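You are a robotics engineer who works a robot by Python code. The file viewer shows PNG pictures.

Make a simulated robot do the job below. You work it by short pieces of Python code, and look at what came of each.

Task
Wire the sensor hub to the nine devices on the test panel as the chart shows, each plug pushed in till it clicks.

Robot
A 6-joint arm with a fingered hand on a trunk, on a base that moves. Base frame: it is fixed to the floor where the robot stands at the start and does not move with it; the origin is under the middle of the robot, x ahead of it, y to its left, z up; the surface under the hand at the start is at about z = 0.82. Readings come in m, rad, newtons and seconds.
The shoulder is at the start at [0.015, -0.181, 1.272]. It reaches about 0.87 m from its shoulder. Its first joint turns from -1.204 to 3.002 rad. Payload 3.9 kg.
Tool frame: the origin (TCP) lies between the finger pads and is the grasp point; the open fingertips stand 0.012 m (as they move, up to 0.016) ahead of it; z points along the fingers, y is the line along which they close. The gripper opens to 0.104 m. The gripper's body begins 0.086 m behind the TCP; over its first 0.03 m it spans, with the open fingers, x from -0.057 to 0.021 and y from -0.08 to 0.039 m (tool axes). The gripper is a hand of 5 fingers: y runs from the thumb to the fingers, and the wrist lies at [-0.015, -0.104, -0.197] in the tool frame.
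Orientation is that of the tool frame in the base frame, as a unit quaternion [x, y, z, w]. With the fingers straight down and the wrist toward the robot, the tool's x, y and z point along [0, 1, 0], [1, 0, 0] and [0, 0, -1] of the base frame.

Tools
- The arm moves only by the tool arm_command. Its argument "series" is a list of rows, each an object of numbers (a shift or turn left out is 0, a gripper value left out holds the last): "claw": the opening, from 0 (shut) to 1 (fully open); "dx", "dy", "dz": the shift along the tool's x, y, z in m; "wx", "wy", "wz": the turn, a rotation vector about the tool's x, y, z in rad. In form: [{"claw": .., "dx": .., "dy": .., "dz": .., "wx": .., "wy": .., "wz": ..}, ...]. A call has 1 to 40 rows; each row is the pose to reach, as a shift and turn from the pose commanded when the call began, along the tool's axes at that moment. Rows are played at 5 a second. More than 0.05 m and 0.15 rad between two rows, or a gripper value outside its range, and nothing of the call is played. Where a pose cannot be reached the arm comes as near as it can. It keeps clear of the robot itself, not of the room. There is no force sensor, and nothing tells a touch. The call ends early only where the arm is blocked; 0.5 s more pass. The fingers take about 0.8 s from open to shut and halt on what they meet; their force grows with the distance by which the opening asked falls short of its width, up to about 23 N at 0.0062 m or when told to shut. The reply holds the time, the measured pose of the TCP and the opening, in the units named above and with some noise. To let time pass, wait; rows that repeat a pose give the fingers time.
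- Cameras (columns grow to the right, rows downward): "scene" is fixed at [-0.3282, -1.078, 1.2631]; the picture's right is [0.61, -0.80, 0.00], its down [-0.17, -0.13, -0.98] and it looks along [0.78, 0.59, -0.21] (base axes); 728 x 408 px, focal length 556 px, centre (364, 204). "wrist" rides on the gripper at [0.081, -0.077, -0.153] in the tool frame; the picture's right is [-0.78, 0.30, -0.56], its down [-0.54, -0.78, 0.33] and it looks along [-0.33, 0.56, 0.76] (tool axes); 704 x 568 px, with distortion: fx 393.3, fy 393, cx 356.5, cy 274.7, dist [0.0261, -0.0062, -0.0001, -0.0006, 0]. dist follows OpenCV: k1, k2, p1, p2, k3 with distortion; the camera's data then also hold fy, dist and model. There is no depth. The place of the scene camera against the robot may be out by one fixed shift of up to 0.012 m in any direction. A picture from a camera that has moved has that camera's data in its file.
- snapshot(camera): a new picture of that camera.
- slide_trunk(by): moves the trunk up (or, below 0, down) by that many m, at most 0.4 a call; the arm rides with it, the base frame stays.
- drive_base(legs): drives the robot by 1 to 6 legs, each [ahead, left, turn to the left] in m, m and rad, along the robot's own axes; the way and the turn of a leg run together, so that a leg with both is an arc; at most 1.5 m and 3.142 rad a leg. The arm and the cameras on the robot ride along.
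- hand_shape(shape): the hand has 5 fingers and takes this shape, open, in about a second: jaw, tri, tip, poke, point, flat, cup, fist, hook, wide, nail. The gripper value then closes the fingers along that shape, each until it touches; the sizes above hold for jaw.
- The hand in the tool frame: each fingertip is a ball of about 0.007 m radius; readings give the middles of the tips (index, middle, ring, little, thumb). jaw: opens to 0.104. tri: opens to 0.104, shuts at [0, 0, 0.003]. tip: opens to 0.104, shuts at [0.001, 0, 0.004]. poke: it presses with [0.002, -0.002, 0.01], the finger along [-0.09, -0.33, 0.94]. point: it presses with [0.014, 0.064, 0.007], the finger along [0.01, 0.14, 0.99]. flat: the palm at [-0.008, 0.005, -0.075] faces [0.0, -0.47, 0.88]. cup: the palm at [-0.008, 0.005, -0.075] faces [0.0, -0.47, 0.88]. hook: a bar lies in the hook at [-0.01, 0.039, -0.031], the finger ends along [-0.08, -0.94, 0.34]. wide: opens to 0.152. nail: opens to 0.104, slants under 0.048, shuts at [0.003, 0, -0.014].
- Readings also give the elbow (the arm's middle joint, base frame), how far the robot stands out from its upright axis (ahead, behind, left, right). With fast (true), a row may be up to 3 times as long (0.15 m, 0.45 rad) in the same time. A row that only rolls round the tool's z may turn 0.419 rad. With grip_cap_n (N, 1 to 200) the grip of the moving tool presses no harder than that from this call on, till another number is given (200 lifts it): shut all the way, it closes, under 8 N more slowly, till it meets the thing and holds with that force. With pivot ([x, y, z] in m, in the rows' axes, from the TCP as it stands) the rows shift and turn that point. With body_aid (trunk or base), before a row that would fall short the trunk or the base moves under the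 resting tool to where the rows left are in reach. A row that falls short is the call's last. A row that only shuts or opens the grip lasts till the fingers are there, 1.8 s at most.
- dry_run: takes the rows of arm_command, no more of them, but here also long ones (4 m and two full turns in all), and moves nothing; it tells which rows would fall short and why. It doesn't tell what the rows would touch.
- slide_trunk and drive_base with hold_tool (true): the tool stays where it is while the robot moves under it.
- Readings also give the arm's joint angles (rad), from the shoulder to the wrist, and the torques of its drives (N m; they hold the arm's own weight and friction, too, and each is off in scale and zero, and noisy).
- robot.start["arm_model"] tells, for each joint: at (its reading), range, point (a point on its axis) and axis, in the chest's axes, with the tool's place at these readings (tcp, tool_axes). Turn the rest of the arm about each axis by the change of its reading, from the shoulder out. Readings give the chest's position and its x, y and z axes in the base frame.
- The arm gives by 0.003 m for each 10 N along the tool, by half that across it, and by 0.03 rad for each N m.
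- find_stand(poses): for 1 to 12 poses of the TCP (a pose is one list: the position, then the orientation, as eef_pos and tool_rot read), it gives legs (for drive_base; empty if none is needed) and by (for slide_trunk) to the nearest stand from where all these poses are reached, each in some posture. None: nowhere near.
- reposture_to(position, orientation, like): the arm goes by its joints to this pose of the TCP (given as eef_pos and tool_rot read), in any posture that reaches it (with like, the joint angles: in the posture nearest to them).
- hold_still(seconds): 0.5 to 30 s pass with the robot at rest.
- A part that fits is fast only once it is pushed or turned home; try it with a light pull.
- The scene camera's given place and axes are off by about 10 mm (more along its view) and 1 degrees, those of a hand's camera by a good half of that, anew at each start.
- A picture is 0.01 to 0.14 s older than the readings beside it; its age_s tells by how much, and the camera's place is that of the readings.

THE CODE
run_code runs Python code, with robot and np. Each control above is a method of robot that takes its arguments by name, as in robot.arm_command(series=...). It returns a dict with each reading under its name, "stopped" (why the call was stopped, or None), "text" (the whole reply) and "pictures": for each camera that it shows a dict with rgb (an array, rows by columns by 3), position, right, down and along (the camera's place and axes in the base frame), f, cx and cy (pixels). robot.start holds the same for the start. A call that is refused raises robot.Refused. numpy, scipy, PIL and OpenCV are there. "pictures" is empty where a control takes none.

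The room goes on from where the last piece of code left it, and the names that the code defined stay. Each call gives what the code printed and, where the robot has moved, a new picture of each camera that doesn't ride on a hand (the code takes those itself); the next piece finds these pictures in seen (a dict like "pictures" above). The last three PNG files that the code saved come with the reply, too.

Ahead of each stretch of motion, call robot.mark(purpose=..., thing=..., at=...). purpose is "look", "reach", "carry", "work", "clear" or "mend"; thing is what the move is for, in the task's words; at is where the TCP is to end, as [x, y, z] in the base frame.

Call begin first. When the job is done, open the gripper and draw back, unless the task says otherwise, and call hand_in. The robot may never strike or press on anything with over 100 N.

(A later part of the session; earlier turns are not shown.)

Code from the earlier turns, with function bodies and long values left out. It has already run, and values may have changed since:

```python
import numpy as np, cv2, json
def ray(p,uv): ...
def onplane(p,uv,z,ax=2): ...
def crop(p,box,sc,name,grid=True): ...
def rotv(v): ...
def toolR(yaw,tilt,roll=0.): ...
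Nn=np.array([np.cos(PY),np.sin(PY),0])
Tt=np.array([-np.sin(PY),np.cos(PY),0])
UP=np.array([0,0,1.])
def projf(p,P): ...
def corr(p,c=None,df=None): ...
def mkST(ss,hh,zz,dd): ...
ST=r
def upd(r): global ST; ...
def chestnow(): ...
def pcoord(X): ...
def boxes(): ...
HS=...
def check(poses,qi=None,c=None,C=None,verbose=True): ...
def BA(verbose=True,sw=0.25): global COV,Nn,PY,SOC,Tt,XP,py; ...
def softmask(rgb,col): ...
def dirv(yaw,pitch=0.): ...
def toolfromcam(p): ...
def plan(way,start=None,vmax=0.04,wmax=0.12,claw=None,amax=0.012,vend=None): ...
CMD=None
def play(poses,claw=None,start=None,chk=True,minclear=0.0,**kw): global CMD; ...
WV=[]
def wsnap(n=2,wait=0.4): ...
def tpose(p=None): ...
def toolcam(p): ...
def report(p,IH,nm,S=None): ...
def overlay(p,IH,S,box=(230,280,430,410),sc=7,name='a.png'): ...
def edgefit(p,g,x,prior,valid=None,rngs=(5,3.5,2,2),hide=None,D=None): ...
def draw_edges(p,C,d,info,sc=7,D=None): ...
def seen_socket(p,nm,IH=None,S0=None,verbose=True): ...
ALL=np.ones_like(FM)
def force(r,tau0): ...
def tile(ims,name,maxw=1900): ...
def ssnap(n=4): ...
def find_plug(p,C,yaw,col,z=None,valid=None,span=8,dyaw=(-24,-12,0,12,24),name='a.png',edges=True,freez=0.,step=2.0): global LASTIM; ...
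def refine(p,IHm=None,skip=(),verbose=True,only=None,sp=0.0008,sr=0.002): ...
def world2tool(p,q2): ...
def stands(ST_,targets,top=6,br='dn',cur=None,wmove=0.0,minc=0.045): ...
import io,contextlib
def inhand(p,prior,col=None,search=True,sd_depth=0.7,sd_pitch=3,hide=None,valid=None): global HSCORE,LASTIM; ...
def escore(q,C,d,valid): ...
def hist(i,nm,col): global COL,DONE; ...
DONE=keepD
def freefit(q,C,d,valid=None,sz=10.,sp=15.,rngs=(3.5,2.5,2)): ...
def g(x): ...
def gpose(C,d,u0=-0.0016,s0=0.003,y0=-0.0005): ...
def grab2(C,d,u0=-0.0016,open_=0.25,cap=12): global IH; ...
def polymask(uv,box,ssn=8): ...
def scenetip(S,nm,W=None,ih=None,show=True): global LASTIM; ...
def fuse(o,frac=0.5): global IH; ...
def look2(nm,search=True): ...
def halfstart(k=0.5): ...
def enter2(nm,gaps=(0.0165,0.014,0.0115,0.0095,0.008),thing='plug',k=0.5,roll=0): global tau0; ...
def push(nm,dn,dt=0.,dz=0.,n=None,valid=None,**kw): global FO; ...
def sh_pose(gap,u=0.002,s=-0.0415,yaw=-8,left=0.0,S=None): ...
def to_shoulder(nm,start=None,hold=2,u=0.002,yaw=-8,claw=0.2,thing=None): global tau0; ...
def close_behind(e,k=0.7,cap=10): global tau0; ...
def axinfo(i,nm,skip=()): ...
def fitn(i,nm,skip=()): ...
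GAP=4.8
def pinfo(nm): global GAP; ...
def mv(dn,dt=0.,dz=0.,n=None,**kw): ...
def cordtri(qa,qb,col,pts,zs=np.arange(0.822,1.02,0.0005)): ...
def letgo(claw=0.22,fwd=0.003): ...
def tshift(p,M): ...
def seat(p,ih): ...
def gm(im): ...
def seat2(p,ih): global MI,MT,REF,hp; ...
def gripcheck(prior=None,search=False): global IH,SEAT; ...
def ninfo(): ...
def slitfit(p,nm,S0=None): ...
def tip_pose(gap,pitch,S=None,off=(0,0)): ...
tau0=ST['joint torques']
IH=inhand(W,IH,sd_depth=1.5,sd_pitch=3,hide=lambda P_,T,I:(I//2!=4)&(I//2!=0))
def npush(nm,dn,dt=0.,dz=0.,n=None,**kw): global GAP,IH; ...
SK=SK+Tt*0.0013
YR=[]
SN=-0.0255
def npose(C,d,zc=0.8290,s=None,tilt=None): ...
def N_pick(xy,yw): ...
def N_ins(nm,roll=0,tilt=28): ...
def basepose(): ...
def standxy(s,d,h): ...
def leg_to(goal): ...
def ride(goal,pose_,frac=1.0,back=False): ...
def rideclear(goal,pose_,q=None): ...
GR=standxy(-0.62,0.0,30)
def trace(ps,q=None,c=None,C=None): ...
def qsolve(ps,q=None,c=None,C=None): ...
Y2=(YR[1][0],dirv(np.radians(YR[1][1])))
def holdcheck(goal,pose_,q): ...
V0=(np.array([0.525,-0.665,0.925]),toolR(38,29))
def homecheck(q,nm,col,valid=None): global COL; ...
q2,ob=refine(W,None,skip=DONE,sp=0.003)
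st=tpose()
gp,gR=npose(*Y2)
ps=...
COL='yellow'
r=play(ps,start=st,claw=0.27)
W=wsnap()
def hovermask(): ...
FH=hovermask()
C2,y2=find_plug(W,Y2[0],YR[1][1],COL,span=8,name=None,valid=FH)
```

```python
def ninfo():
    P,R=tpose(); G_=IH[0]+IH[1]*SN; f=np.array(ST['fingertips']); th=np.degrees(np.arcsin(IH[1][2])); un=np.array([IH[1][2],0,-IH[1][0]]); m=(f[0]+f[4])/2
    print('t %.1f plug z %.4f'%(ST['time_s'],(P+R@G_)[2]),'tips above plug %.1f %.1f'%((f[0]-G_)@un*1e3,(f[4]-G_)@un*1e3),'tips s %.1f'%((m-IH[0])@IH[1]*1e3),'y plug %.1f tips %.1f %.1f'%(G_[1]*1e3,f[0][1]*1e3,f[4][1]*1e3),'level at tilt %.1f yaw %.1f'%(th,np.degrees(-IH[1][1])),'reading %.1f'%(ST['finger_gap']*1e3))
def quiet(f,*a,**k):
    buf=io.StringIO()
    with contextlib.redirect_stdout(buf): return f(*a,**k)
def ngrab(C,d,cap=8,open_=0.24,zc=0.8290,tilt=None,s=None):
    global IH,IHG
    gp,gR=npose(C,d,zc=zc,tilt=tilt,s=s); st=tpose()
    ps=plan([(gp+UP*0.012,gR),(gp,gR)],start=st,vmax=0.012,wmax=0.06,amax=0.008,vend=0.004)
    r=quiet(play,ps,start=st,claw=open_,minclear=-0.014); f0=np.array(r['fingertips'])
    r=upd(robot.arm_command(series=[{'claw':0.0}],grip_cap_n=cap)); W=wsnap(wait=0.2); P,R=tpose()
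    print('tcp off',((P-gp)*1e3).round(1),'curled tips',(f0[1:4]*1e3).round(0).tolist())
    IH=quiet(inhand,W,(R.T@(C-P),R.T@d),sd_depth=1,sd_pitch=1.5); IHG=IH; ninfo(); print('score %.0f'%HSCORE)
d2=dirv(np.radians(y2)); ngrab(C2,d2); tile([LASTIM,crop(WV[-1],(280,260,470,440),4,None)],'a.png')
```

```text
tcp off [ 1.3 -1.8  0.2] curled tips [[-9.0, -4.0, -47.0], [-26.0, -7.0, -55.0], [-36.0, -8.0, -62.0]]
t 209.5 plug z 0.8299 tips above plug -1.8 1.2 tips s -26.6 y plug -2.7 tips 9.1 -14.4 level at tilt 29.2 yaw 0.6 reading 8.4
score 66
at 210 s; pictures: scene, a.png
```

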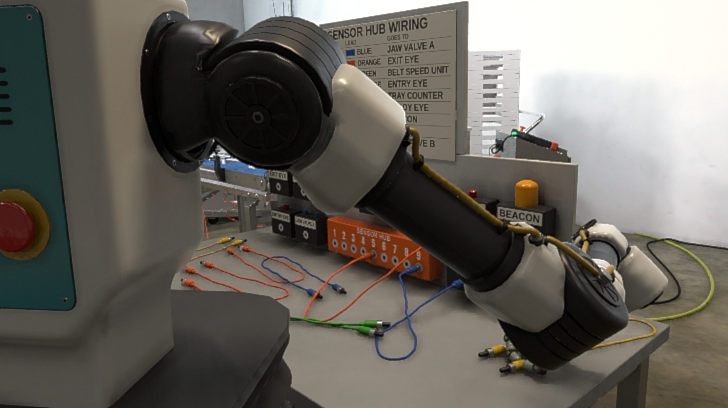

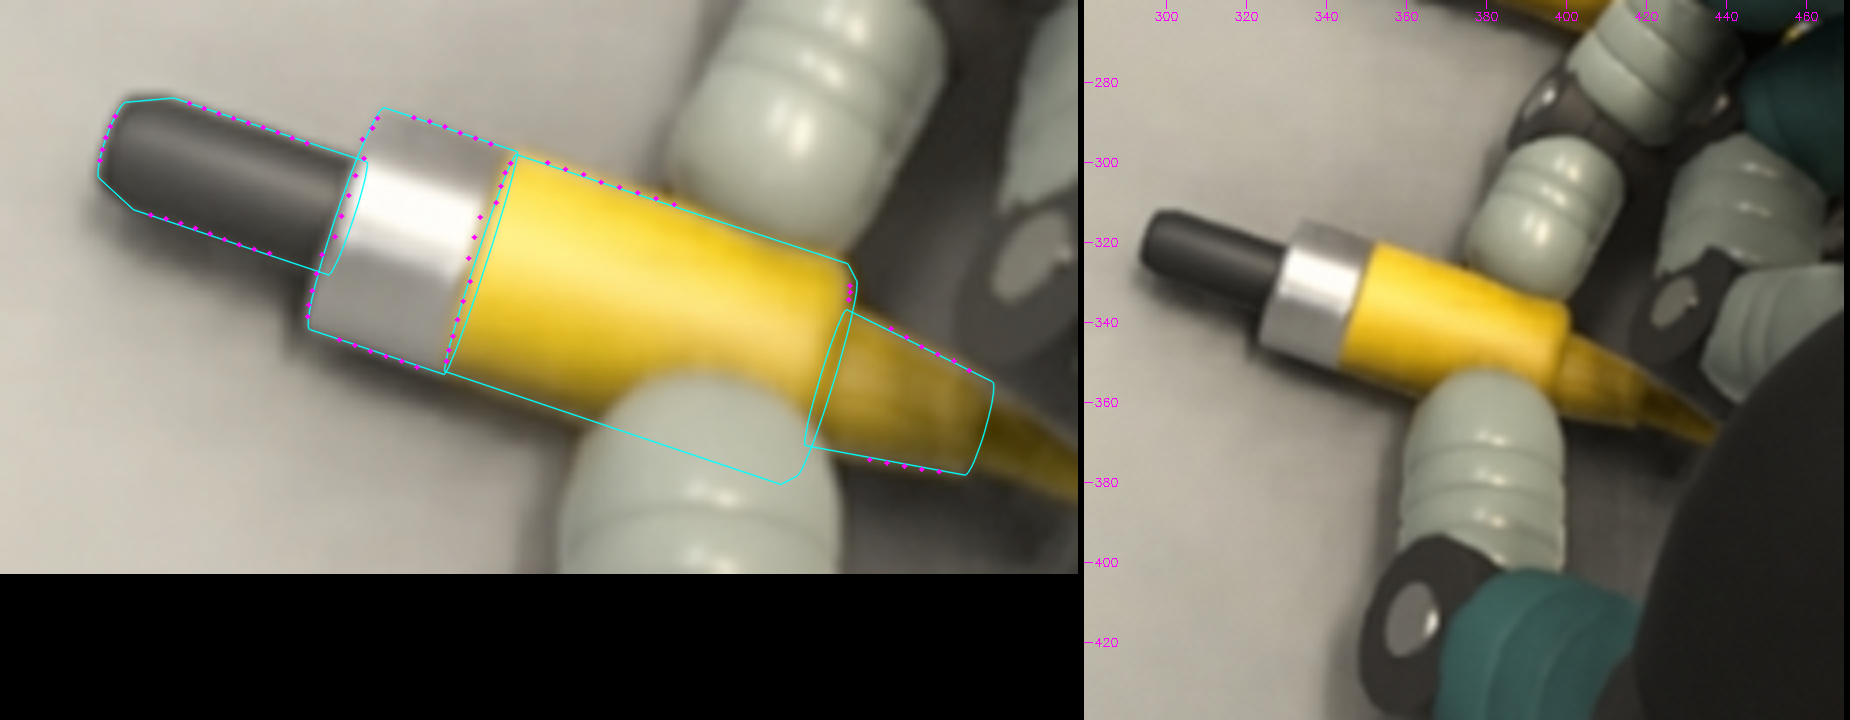

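```python
q=toolcam(WV[-1]); 
for nm_,uv,x_ in (('index DIP',(394,284),0.011),('index PIP',(428,232),0.014),('thumb IP',(362,414),0.011)):
    v=ray(q,np.array(uv,float)); print(nm_,((q['position']+v*(x_-q['position'][0])/v[0])*1e3).round(0))
HS=np.r_[HS[:9],[[0.004,0.030,-0.019,0.008],[0.006,0.044,-0.040,0.009],[0.002,-0.036,-0.0226,0.009],[-0.012,0.028,-0.026,0.008]]]
_boxes0=globals().get('_boxes0',boxes)
def boxes():
    B=_boxes0()
    for nm in DONE:
        c=pcoord(SOC[nm]); B.append(('plug '+nm,(-0.032,0),(c[1]-0.0065,c[1]+0.0065),(c[2]-0.0065,c[2]+0.0065))); B.append(('boot '+nm,(-0.042,-0.032),(c[1]-0.0035,c[1]+0.0035),(c[2]-0.0035,c[2]+0.0035)))
    return B
def ins_pose(nm,IH,gap,roll=0,S=None,n=None):
    """tool pose that puts the collar front 'gap' before the face, plug along the socket axis"""
    S=SOC[nm] if S is None else S; n=Nn if n is None else n
    R=toolR(np.degrees(np.arctan2(n[1],n[0])),np.degrees(np.arcsin(IH[1][2])),roll); d=R@IH[1]; ax=np.cross(d,n); R=rotv(ax/max(np.linalg.norm(ax),1e-12)*np.arctan2(np.linalg.norm(ax),d@n))@R
    return S-n*gap-R@IH[0],R
ROLL=10; c0=CMD; pre=ins_pose('HORN',IH,0.040,ROLL); fin=ins_pose('HORN',IH,0.022,ROLL)
way=[(c0[0]+UP*0.035,c0[1]),(np.array([0.50,-0.73,0.875]),toolR(100,29)),(np.array([0.545,-0.695,0.875]),toolR(45,29,5)),pre,fin]
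ps=plan(way,start=c0,vmax=0.035,wmax=0.14,amax=0.008,vend=0.005); print(len(ps)); o=check(ps[3:]); check([ins_pose('HORN',IH,0.0,ROLL)],qi=o['q'].astype(float))
robot.mark(purpose='carry',thing='yellow plug to HORN',at=fin[0].tolist())
r=play(ps,start=c0,minclear=-0.014,grip_cap_n=10); W=wsnap(wait=0.2); IH=quiet(inhand,W,IH,sd_depth=1.5,sd_pitch=3); ninfo(); tile([LASTIM,W['rgb']],'a.png')
```

```text
index DIP [ 11.  26. -18.]
index PIP [ 14.  46. -38.]
thumb IP [ 11. -37. -25.]
27
{'err': 0.0001, 'margin': 0.4, 'sv': 0.071, 'jump': 0.23, 'clear': (0.027, 'BEACON', 0, 23), 'q': array([ 0.66,  0.11,  0.  ,  0.98, -0.56, -1.57,  2.4 ])}
{'err': 0.0, 'margin': 0.5, 'sv': 0.081, 'jump': 0.0, 'clear': (0.005, 'BEACON', 0, 0), 'q': array([ 0.74,  0.13,  0.  ,  0.84, -0.56, -1.51,  2.41])}
t 215.3 pos [ 0.5795 -0.7017  0.8594] err mm [-0.9 -1.5  3.2] mrad [ 4. -6.  0.] gap 0.0073
t 215.3 plug z 0.8676 tips above plug 2.2 3.9 tips s -26.3 y plug -1.3 tips 9.1 -14.2 level at tilt 26.1 yaw 3.1 reading 7.3
at 215 s; pictures: scene, a.png
```

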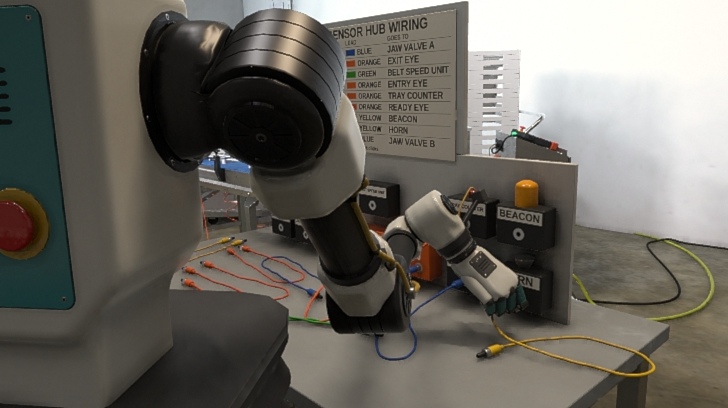

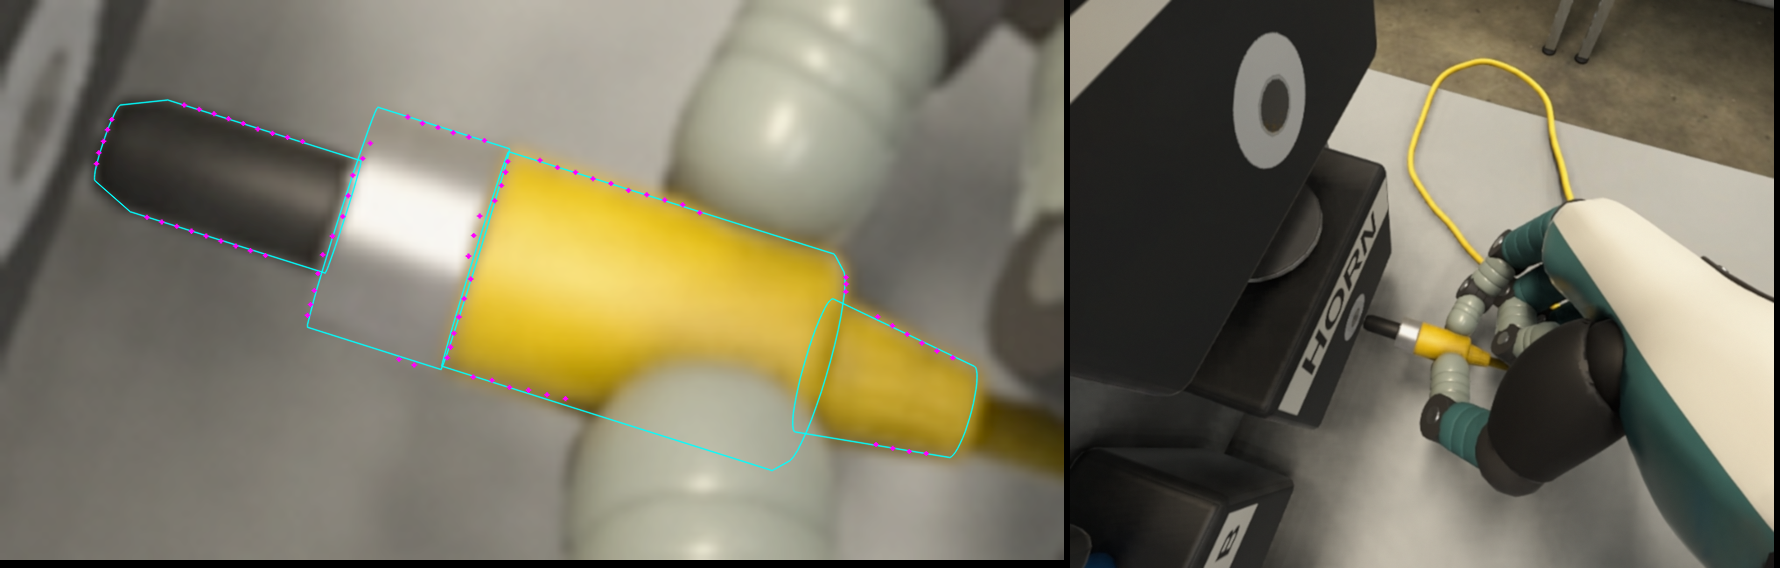

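```python
def nlook(nm,W=None,fit=True,inside=False):
    global IH,SK,LASTIM,GAP
    W=WV[-1] if W is None else W
    if fit: IH=quiet(inhand,W,IH,sd_depth=1.5,sd_pitch=3,hide=(lambda P_,T,I:(I//2!=4)&((I//2!=0)|(inside<2))) if inside else None)
    q2,ob=refine(W,IH,skip=DONE+([nm] if inside else []),verbose=False); Rw,tw=world2tool(W,q2); P,R=toolfromcam(W); S0=P+R@(Rw@SOC[nm]+tw)
    if not inside:
        S=seen_socket(W,nm,IH,S0=S0,verbose=False)
        if S is None: S=slitfit(W,nm,S0)
        SK=S; SKO[nm]=S-S0
    else: SK=S0+SKO.get(nm,0) if len(ob) else SK
    ninfo(); print('rings',list(ob),'score %.0f'%HSCORE,'socket - model',(np.array([Nn,Tt,UP])@(SK-SOC[nm])*1e3).round(1)); c,d=report(W,IH,nm,SK); GAP=-c[0]*1e3
    LASTIM=(255*(overlay(W,IH,SK,box=(265,280,435,390),sc=5,name=None)/255.)**0.7).astype(np.uint8); return c,d
SKO={}
def tip_pose(gap,pitch,roll=0,S=None,off=(0,0)):
    """tool pose with the pin's tip on the socket axis and the plug's nose up (along the hand's own up) by pitch"""
    S=SK if S is None else S; R=ins_pose(None,IH,0,roll,S=S)[1]; R=R@rotv(np.array([0,np.radians(pitch),0]))
    return S+Nn*(0.016-gap)+Tt*off[0]+UP*off[1]-R@(IH[0]+IH[1]*0.016),R
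def nenter(nm,pitch,roll,gaps=(0.0195,0.017,0.014,0.011,0.008,0.005),thing='plug',k=0.6):
    global tau0
    ps=[]
    for g in gaps:
        p,R=tip_pose(g,pitch,roll); f=np.clip((0.0135-g)/0.006,0,1); G_=p+R@(IH[0]+IH[1]*SN); e=SK-G_; e-=Nn*(e@Nn); ps.append((p+e*f,R))
    robot.mark(purpose='work',thing=thing,at=(ps[-1][0]+Nn*gaps[-1]).tolist())
    st=halfstart(k); tau0=ST['joint torques']; r=quiet(play,ps,start=st,minclear=-0.003); W=wsnap(wait=0.2)
    print('force',force(r,tau0),'pose err',(np.array([Nn,Tt,UP])@(tpose()[0]-CMD[0])*1e3).round(1),'clear',check([tpose()],verbose=False)['clear']); return nlook(nm,inside=1)
c,d=nlook('HORN'); i1=LASTIM; p,R=tip_pose(0.02,2.5,ROLL); print('nose up check',np.degrees(np.arcsin((R@IH[1])[2])))
c,d=nenter('HORN',2.5,ROLL,thing='yellow plug into HORN'); tile([i1,LASTIM],'a.png')
```

```text
t 215.3 plug z 0.8675 tips above plug 2.3 4.0 tips s -26.3 y plug -1.3 tips 9.1 -14.2 level at tilt 25.9 yaw 3.1 reading 7.3
rings ['HORN'] score 69 socket - model [ 0.7 -1.1  0.5]
collar (n,t,z) mm [-20.82  -0.34  -1.73] tip [-4.86  0.19 -0.65] yaw,pitch deg [1.91 3.86]
nose up check 2.4588328185490336
force [ 5.5 -0.6 -0.4] pose err [-1.2 -0.6  0. ] clear (0.006, 'BEACON', 0, 0)
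t 217.0 plug z 0.8717 tips above plug 2.3 3.1 tips s -22.8 y plug -1.1 tips 10.9 -13.3 level at tilt 29.2 yaw 4.2 reading 8.3
rings ['BEACON'] score 59 socket - model [ 0.  -0.6  0.4]
collar (n,t,z) mm [-9.66 -0.61  0.53] tip [ 6.33 -0.2   0.37] yaw,pitch deg [ 1.46 -0.59]
at 217 s; pictures: scene, a.png
```

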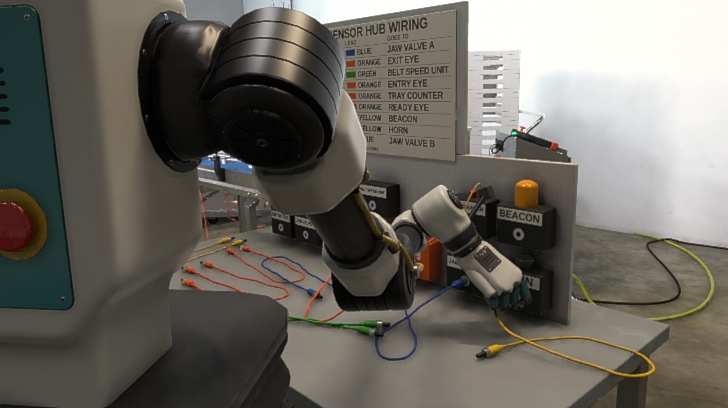

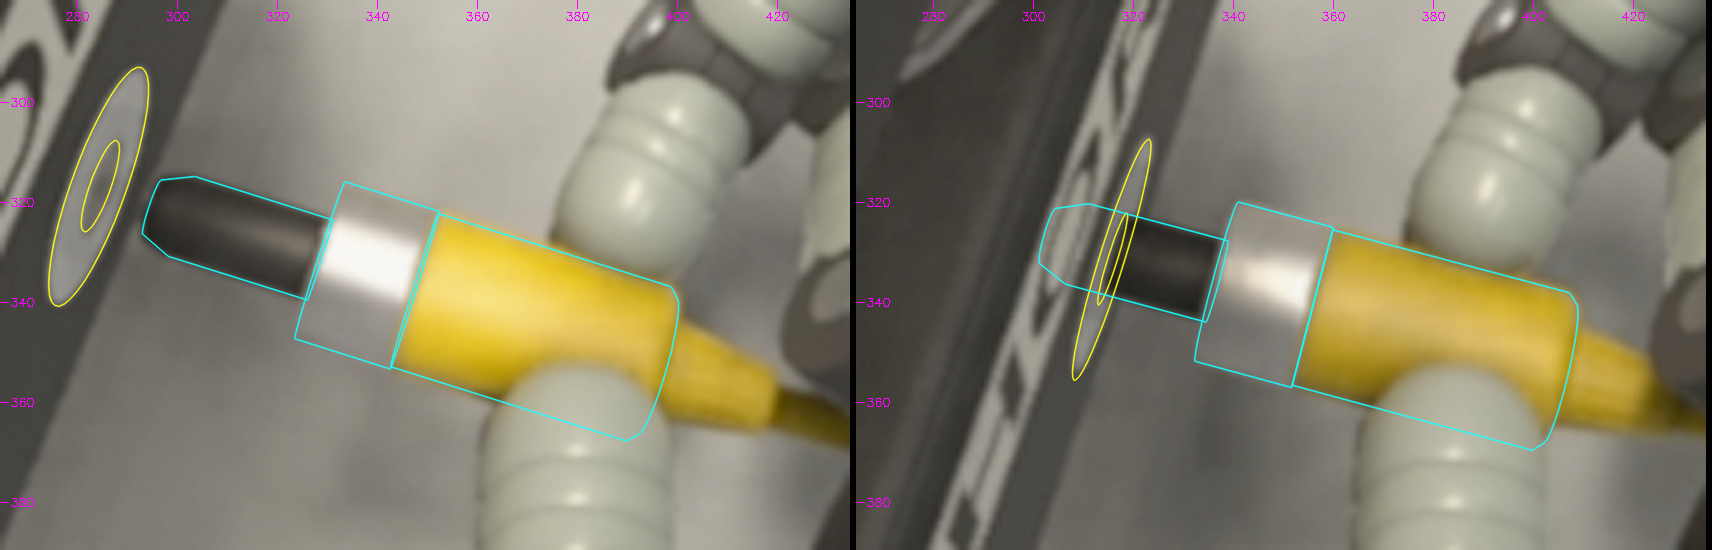

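```python
def npush(nm,dn,dt=0.,dz=0.,dtilt=0.,n=None,hold=0,**kw):
    global FO
    c0=CMD; n=n or max(2,int(np.ceil(abs(dn)/0.003))); piv=np.array([0.003,-0.001,-0.013]); ps=[c0]*hold
    for k in range(n):
        f=(k+1)/n; R=c0[1]@rotv(np.array([0,np.radians(dtilt)*min(1,1.5*f),0])); ps.append((c0[0]+c0[1]@piv-R@piv+Nn*dn*f+(Tt*dt+UP*dz)*min(1,1.5*f),R))
    r=quiet(play,ps,start=c0,minclear=-0.012,**kw); W=wsnap(wait=0.2); FO=force(r,tau0)
    print('force',FO,'pose err',(np.array([Nn,Tt,UP])@(tpose()[0]-CMD[0])*1e3).round(1),'clear',check([tpose()],verbose=False)['clear']); return nlook(nm,inside=2)
c,d=npush('HORN',0.0055,0.0014,0.0,dtilt=4.5,n=3,claw=0.0,grip_cap_n=18); tile([LASTIM],'a.png')
```

```text
force [ 8.5  0.7 -0.2] pose err [-2.2 -0.1  0.4] clear (0.013, 'BEACON', 0, 0)
t 218.2 plug z 0.8717 tips above plug 2.5 3.4 tips s -21.4 y plug -1.4 tips 10.3 -13.3 level at tilt 30.4 yaw 3.2 reading 6.9
rings ['BEACON'] score 46 socket - model [-0.  -0.2  0.2]
collar (n,t,z) mm [-6.5   0.68  2.04] tip [9.48 0.58 2.68] yaw,pitch deg [-0.37  2.3 ]
at 218 s; pictures: scene, a.png
```

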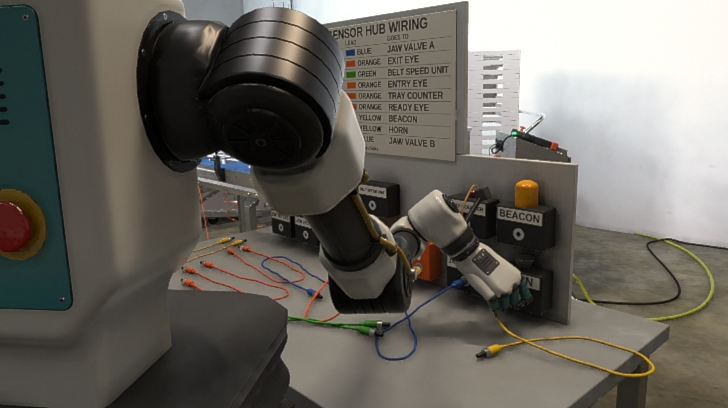

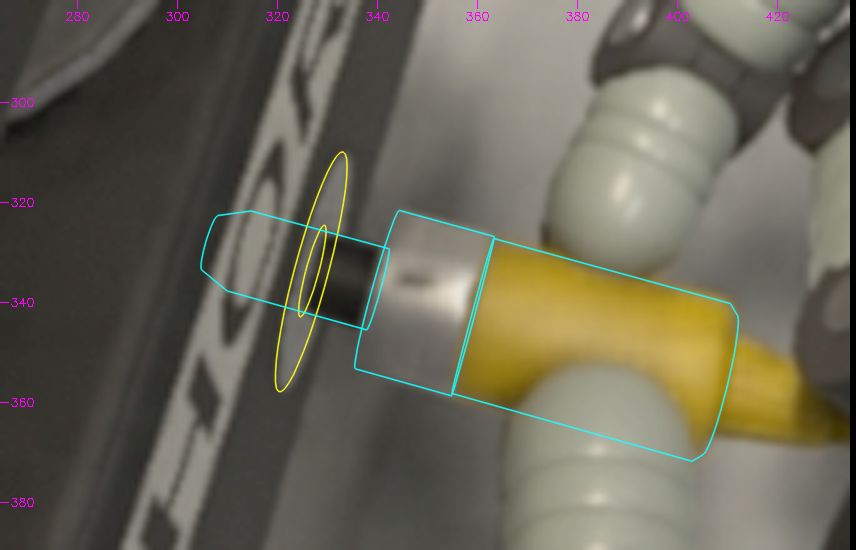

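```python
c,d=npush('HORN',0.011,0.0006,-0.0003,n=3,claw=0.0,grip_cap_n=24); tile([LASTIM],'a.png')
```

```text
force [10.5  1.5  1.1] pose err [-3.2 -1.3 -0.7] clear (0.002, 'BEACON', 0, 0)
t 219.2 plug z 0.8725 tips above plug 0.0 1.0 tips s -19.2 y plug -2.2 tips 10.3 -13.3 level at tilt 28.7 yaw 4.1 reading 6.7
rings [] score 44 socket - model [-0.  -0.2  0.2]
collar (n,t,z) mm [1.16 0.93 3.64] tip [17.13  0.99  4.75] yaw,pitch deg [0.21 3.98]
at 219 s; pictures: scene, a.png
```

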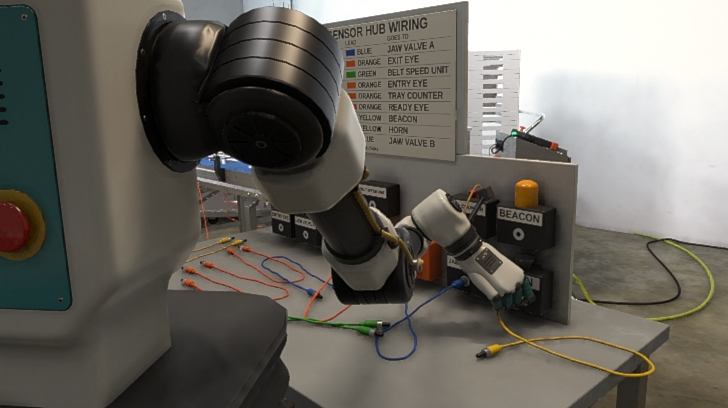

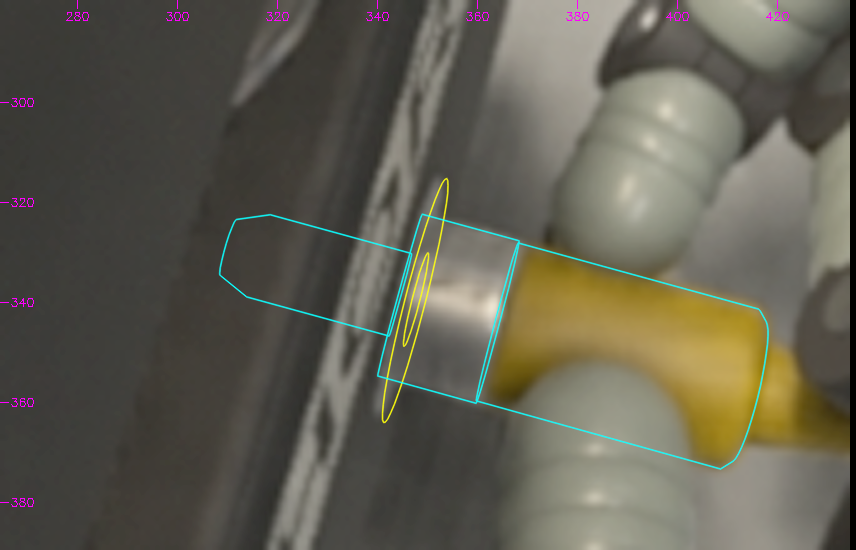

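```python
c,d=npush('HORN',-0.0115,-0.0008,0.0,n=2); tile([LASTIM,WV[-1]['rgb']],'a.png')
```

```text
force [-6.5  0.5  2. ] pose err [ 4.4 -1.5  0.4] clear (0.008, 'BEACON', 0, 0)
t 220.0 plug z 0.8741 tips above plug -0.2 0.1 tips s -21.3 y plug -2.9 tips 10.3 -12.6 level at tilt 28.9 yaw 3.8 reading 6.0
rings ['BEACON'] score 45 socket - model [-0.1 -1.1  0.7]
collar (n,t,z) mm [0.31 1.04 4.74] tip [16.27  1.06  5.89] yaw,pitch deg [0.09 4.13]
at 220 s; pictures: scene, a.png
```

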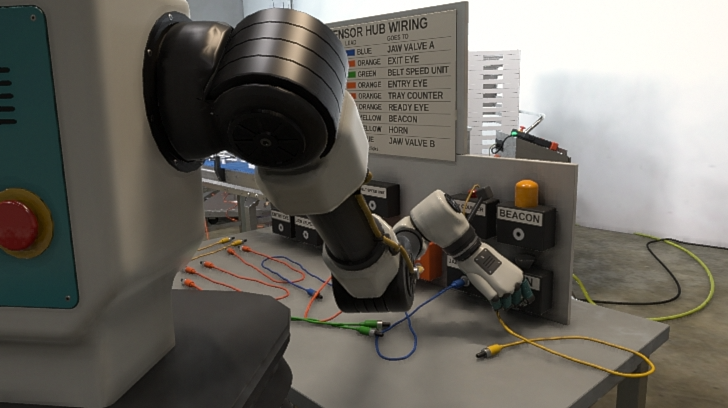

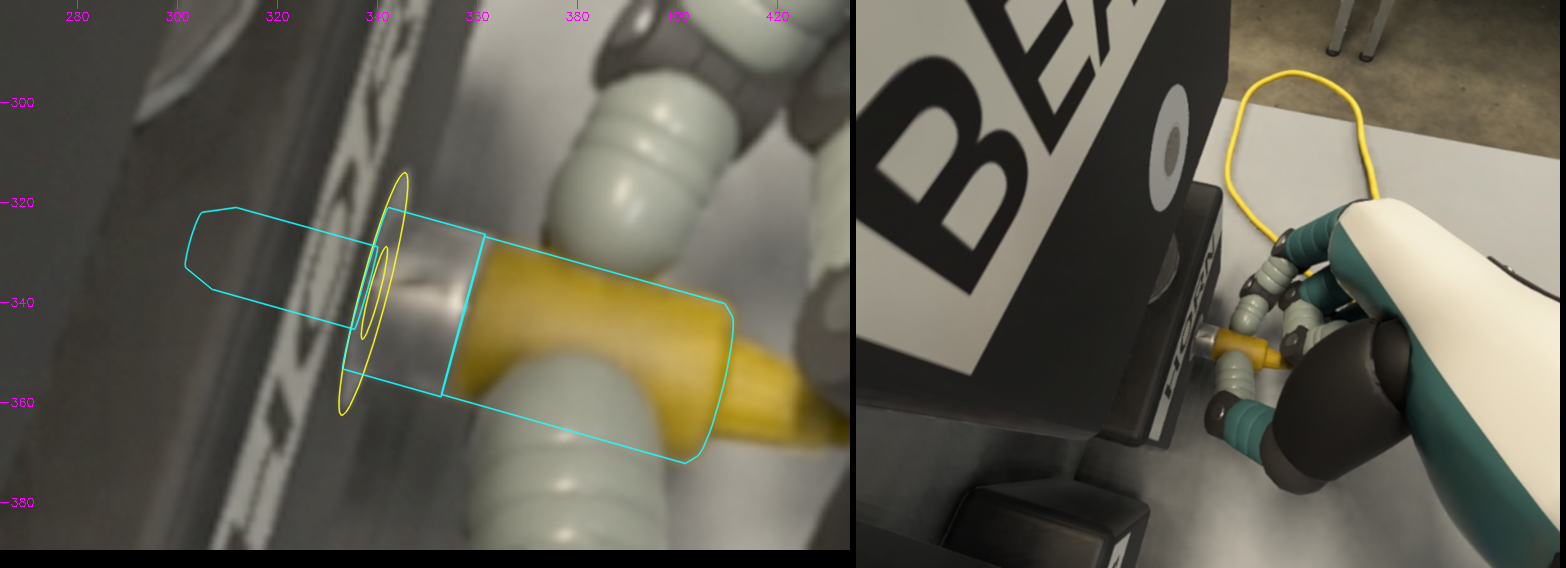

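```python
DONE.append('HORN'); S=ssnap(8)
C1,y1=find_plug(S,YR[0][0],YR[0][1],'yellow',span=8,edges=False,name=None); tile([LASTIM,crop(S,(460,290,680,390),6,None)],'a.png')
G_=mkST(np.arange(-0.35,0.31,0.05),np.arange(-30,31,10),(-0.01,0.04,0.08),(-0.08,-0.04,0.0,0.03))
print('p8'); sa,qa=stands(G_,N_ins('p8',-20,30),top=8)
print('p8, trunk as is'); G2=G_[np.abs(G_[:,3]+0.01)<1e-6]; sa,qa=stands(G2,N_ins('p8',-20,30),top=8,cur=(-0.62,0,29,-0.01),wmove=0.1)
```

```text
plug at [ 0.4559 -0.7211  0.8287] yaw 160.7 shift [-1.8  7.4] 
p8
s 0.15 d 0.03 h 20 z -0.01 margins [0.68 0.61] clear [0.04 0.04]
s 0.10 d 0.03 h 20 z -0.01 margins [0.62 0.68] clear [0.04 0.04]
s 0.10 d 0.03 h 10 z -0.01 margins [0.75 0.6 ] clear [0.04 0.04]
s 0.05 d 0.03 h 10 z -0.01 margins [0.69 0.65] clear [0.04 0.04]
s -0.00 d 0.03 h 10 z -0.01 margins [0.65 0.66] clear [0.04 0.04]
s 0.05 d 0.00 h 20 z -0.01 margins [0.63 0.6 ] clear [0.04 0.04]
s -0.00 d 0.03 h 20 z 0.04 margins [0.65 0.58] clear [0.04 0.04]
s -0.00 d 0.00 h 20 z -0.01 margins [0.58 0.63] clear [0.04 0.04]
p8, trunk as is
s -0.00 d 0.03 h 10 z -0.01 margins [0.65 0.66] clear [0.04 0.04]
s 0.05 d 0.00 h 20 z -0.01 margins [0.63 0.6 ] clear [0.04 0.04]
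s 0.10 d 0.03 h 20 z -0.01 margins [0.62 0.68] clear [0.04 0.04]
s 0.05 d 0.03 h 10 z -0.01 margins [0.69 0.65] clear [0.04 0.04]
s 0.15 d 0.03 h 20 z -0.01 margins [0.68 0.61] clear [0.04 0.04]
s 0.10 d 0.03 h 10 z -0.01 margins [0.75 0.6 ] clear [0.04 0.04]
s -0.00 d 0.00 h 20 z -0.01 margins [0.58 0.63] clear [0.04 0.04]
s 0.05 d 0.03 h 20 z -0.01 margins [0.56 0.69] clear [0.04 0.04]
at 220 s; pictures: a.png
```

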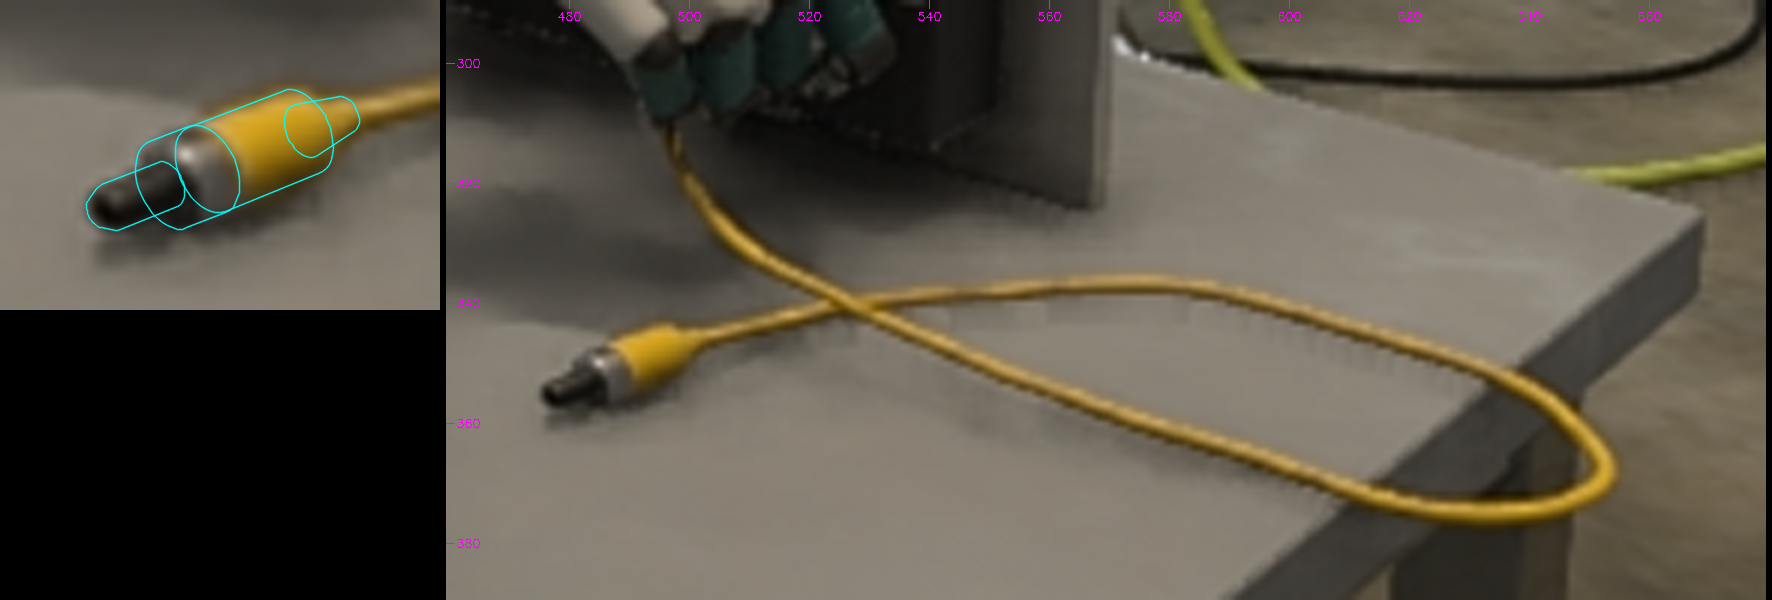

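```python
def release(fwd=0.004,claw=0.27):
    c0=CMD; a=(c0[0]+Nn*fwd,c0[1]); return c0,a,[a,a],[0.17,claw]
def reach(C,yw,way,thing,claw=0.27,h=0.028,vmax=0.035,wmax=0.14,up=0.035,back=0.02,rel=True,dry=False,tilt=None,minclear=-0.004):
    gp,gR=npose(C,dirv(np.radians(yw)),tilt=tilt)
    if rel: c0,a,p0,cl=release(claw=claw); first=[(a[0]-Nn*back-a[1][:,2]*up,a[1])]
    else: c0=a=tpose(); p0=[]; cl=[]; first=[]
    ps=plan(first+list(way)+[(gp+UP*(h+0.035),gR),(gp+UP*h,gR)],start=a,vmax=vmax,wmax=wmax); o=check(p0+ps); print(len(ps),'rows')
    if dry: return o
    robot.mark(purpose='reach',thing=thing,at=gp.tolist())
    quiet(play,p0+ps,start=c0,claw=cl+[claw]*len(ps),minclear=minclear,grip_cap_n=12); return wsnap()
W=reach(C1,y1,[(np.array([0.535,-0.68,0.91]),toolR(45,29,5)),(np.array([0.50,-0.705,0.905]),toolR(100,29))],'second plug of the right yellow lead')
C1,y1=find_plug(W,C1,y1,COL,span=8,name=None,valid=FH); tile([LASTIM,W['rgb']],'a.png')
```

```text
{'err': 0.0001, 'margin': 0.31, 'sv': 0.052, 'jump': 0.22, 'clear': (0.008, 'BEACON', 0, 0), 'q': array([ 0.62,  0.64,  0.  ,  0.95,  1.32, -1.68, -0.84])}
27 rows
plug at [ 0.4562 -0.7203  0.8287] yaw 160.0 shift [0.3 0.5] n 93 med 0.16
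at 227 s; pictures: scene, a.png
```

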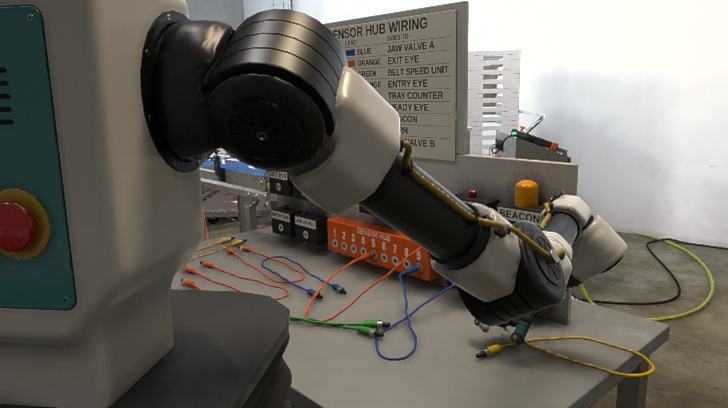

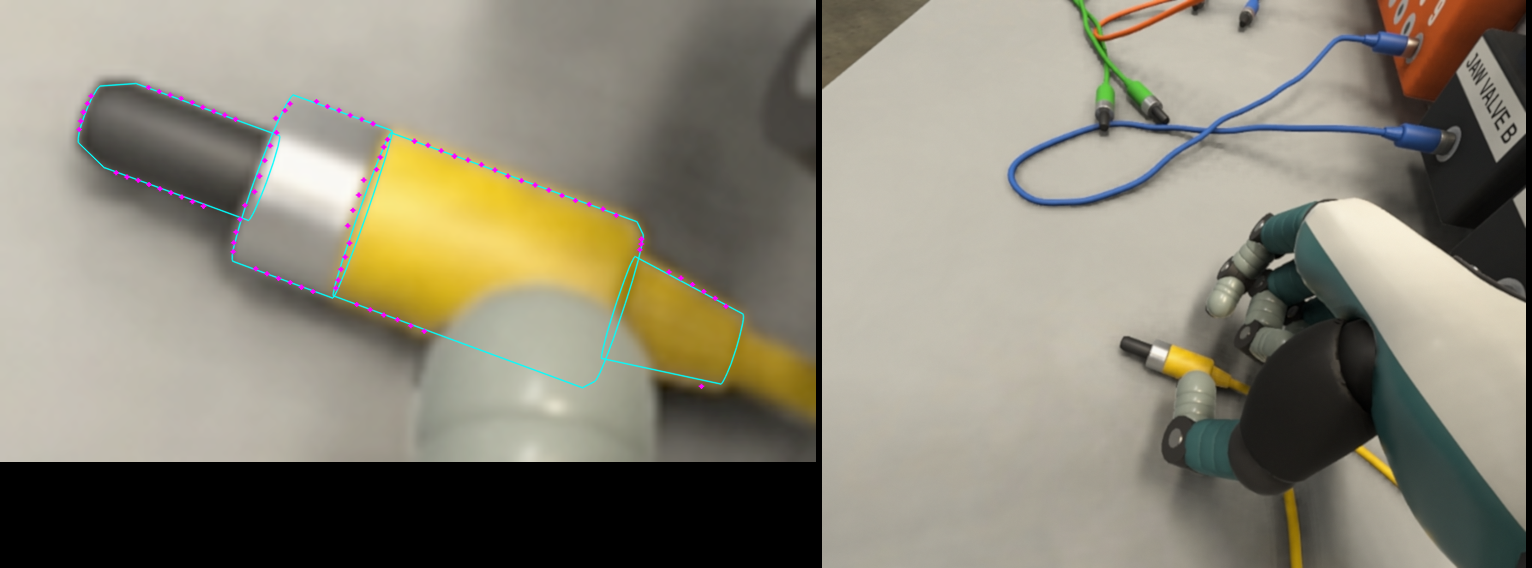

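```python
d1=dirv(np.radians(y1)); ngrab(C1,d1,zc=0.828); tile([LASTIM,crop(WV[-1],(280,260,470,440),3,None)],'a.png')
GP=standxy(-0.02,0.02,10); cN,CN=ride(GP,chestnow()); c0=CMD; ROLL=-20
pre=ins_pose('p8',IH,0.05,ROLL); fin=ins_pose('p8',IH,0.022,ROLL); print(fin[0])
for x,y,yw in ((0.48,-0.72,70),(0.50,-0.74,60),(0.47,-0.76,80),(0.45,-0.74,90),(0.52,-0.72,45),(0.44,-0.78,100)):
    V0=(np.array([x,y,0.94]),toolR(yw,29)); p1=plan([(c0[0]+UP*0.04+d1*0.01,c0[1]),V0],start=c0,vmax=0.035,wmax=0.14); o=qsolve(p1[3:]); V1=ride(GP,V0)
    p2=plan([(pre[0]-Nn*0.03+UP*0.03,pre[1]),pre,fin],start=V1,vmax=0.035,wmax=0.14); o2=qsolve(p2,o['q'].astype(float),cN,CN)
    print((x,y,yw),len(p1),o['err'],o['sv'],'ride',rideclear(GP,V0,o['q']),[ride(GP,V0,f)[0][:2].round(2).tolist() for f in (0.5,1)],'|',len(p2),o2['err'],o2['sv'],o2['margin'],o2['clear'])
```

```text
tcp off [-0.9 -1.4  0.1] curled tips [[-9.0, -4.0, -47.0], [-25.0, -7.0, -54.0], [-36.0, -8.0, -61.0]]
t 230.0 plug z 0.8281 tips above plug 0.4 0.6 tips s -23.7 y plug -1.6 tips 9.7 -13.7 level at tilt 24.8 yaw 1.5 reading 9.4
score 63
[ 0.6314 -0.429   0.8582]
(0.48, -0.72, 70) 15 0.0001 0.062 ride (0.069, 'boot TRAY', 10) [[0.5, -0.52], [0.55, -0.33]] | 13 0.0 0.071 0.45 (0.006, 'boot p9', 9, 12)
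(0.5, -0.74, 60) 16 0.0001 0.065 ride (0.056, 'boot TRAY', 10) [[0.51, -0.54], [0.56, -0.35]] | 12 0.0 0.08 0.48 (0.006, 'boot p9', 9, 11)
(0.47, -0.76, 80) 14 0.014 0.0 ride (0.076, 'boot TRAY', 10) [[0.48, -0.56], [0.53, -0.36]] | 14 0.0028 0.0 0.45 (0.006, 'boot p9', 9, 13)
(0.45, -0.74, 90) 12 0.0306 0.0 ride (0.099, 'boot TRAY', 2) [[0.46, -0.54], [0.51, -0.34]] | 15 0.0131 0.0 0.42 (0.006, 'boot p9', 9, 14)
(0.52, -0.72, 45) 18 0.0001 0.076 ride (0.044, 'boot TRAY', 10) [[0.54, -0.53], [0.59, -0.34]] | 10 0.0 0.088 0.48 (0.006, 'boot p9', 9, 9)
(0.44, -0.78, 100) 11 0.1624 0.001 ride (0.063, 'boot TRAY', 5) [[0.45, -0.57], [0.49, -0.37]] | 16 0.4509 0.001 0.0 (-0.005, 'BELT', 9, 15)
at 230 s; pictures: scene, a.png
```

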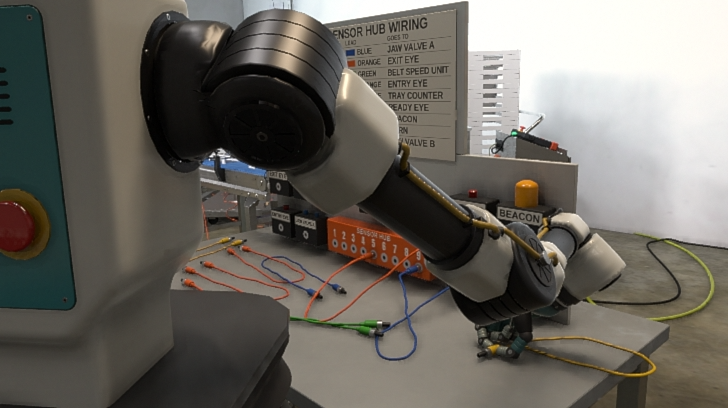

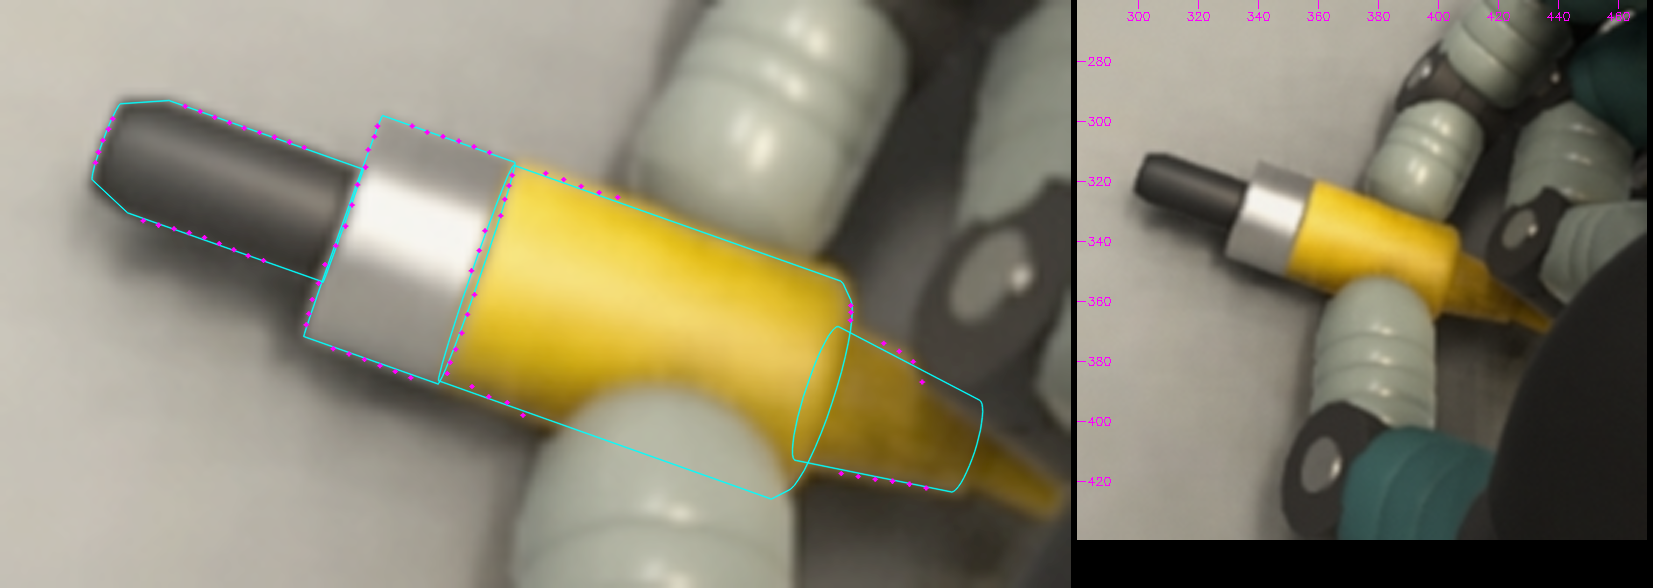

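```python
iw=[i for i,p in enumerate(WV) if abs(p['st']['time_s']-189.1)<0.2][-1]; qa_=corr(WV[iw]); S=ssnap(6); qs=corr(S)
def cordtri2(qa,qb,col,pts,zs):
    mb=cv2.GaussianBlur(softmask(qb['rgb'],col).astype(np.float32),(0,0),0.7)
    for u,v in pts:
        X=np.array([onplane(qa,(u,v),z) for z in zs]); uv=projf(qb,X).astype(np.float32); s=cv2.remap(mb,uv[None,:,0],uv[None,:,1],cv2.INTER_LINEAR)[0]
        pk=[i for i in range(1,len(s)-1) if s[i]>0.3 and s[i]>=s[max(0,i-6):i+7].max()]; print((u,v),[(X[i].round(3).tolist()) for i in pk][:4])
cordtri2(qa_,qs,'orange',[(69,300),(68,380),(55,440),(32,510),(20,560)],np.arange(0.83,1.0,0.0005))
print([ (onplane(qs,uv,0.823)).round(3) for uv in ((307,321),(320,322))])
for s_,h_ in ((-0.15,0),(-0.1,0),(-0.1,5),(-0.05,0),(-0.05,5),(0,0)):
    G2=mkST([s_],[h_],[-0.01],[0.02]); stands(G2,N_ins('p8',-20,28),top=1); print('   ride end',ride(standxy(s_,0.02,h_),(np.array([0.48,-0.72,0.98]),toolR(70,29)))[0].round(2))
```

```text
(69, 300) []
(68, 380) [[0.611, -0.534, 0.877]]
(55, 440) [[0.578, -0.526, 0.89], [0.561, -0.539, 0.926]]
(32, 510) [[0.552, -0.515, 0.896], [0.537, -0.532, 0.938], [0.537, -0.532, 0.938], [0.537, -0.533, 0.939]]
(20, 560) [[0.532, -0.516, 0.914], [0.524, -0.529, 0.942], [0.517, -0.54, 0.968]]
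[array([ 0.398, -0.381,  0.823]), array([ 0.409, -0.405,  0.823])]
s -0.15 d 0.02 h 0 z -0.01 margins [ 0.22 -1.  ] clear [0.05 0.32]
   ride end [ 0.46 -0.54  0.98]
s -0.10 d 0.02 h 0 z -0.01 margins [0.3  0.12] clear [0.05 0.05]
   ride end [ 0.47 -0.49  0.98]
s -0.10 d 0.02 h 5 z -0.01 margins [0.38 0.38] clear [0.05 0.05]
   ride end [ 0.5  -0.45  0.98]
s -0.05 d 0.02 h 0 z -0.01 margins [0.39 0.3 ] clear [0.05 0.05]
   ride end [ 0.48 -0.44  0.98]
s -0.05 d 0.02 h 5 z -0.01 margins [0.47 0.46] clear [0.05 0.05]
   ride end [ 0.51 -0.4   0.98]
s 0.00 d 0.02 h 0 z -0.01 margins [0.47 0.35] clear [0.05 0.05]
   ride end [ 0.49 -0.39  0.98]
at 230 s; pictures: none, as the robot has not moved
```

```python
GP=standxy(-0.05,0.02,5); V0=(np.array([0.48,-0.72,0.965]),toolR(70,29))
p1=plan([(c0[0]+UP*0.04+d1*0.015,c0[1]),V0],start=c0,vmax=0.035,wmax=0.14,amax=0.008); o=check(p1[3:]); print(rideclear(GP,V0,o['q']))
robot.mark(purpose='carry',thing='yellow plug to port 8',at=fin[0].tolist())
r=play(p1,start=c0,minclear=-0.014,grip_cap_n=12); W=wsnap(wait=0.1); IH=quiet(inhand,W,IH,sd_depth=1.5,sd_pitch=3); ninfo(); i1=W['rgb']
if HSCORE>35:
    r=upd(robot.drive_base(legs=[leg_to(GP)])); print(r['time_s'],r['stopped'],r['robot x, y, heading'],r['eef_pos']); W=wsnap(wait=0.2); IH=quiet(inhand,W,IH,sd_depth=1.5,sd_pitch=3); ninfo()
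tile([i1,W['rgb']],'a.png')
```

```text
{'err': 0.0001, 'margin': 0.39, 'sv': 0.049, 'jump': 0.28, 'clear': (0.043, 'table', 4, 0), 'q': array([-0.06,  0.82,  0.  ,  2.12,  0.36, -1.23,  1.45])}
(0.084, 'boot TRAY', 10)
t 234.2 pos [ 0.4782 -0.7211  0.9653] err mm [-1.8 -1.1  0.3] mrad [ 1. -6. -2.] gap 0.0066
t 234.2 plug z 0.9768 tips above plug 0.2 0.9 tips s -23.8 y plug -2.3 tips 9.6 -13.7 level at tilt 18.0 yaw 1.0 reading 6.6
237.9 None [0.0191, -0.0637, 0.07] [0.5139, -0.4168, 0.9676]
t 237.9 plug z 0.9790 tips above plug 0.9 1.6 tips s -23.8 y plug -1.8 tips 9.6 -13.7 level at tilt 17.4 yaw 1.6 reading 6.6
at 238 s; pictures: scene, a.png
```

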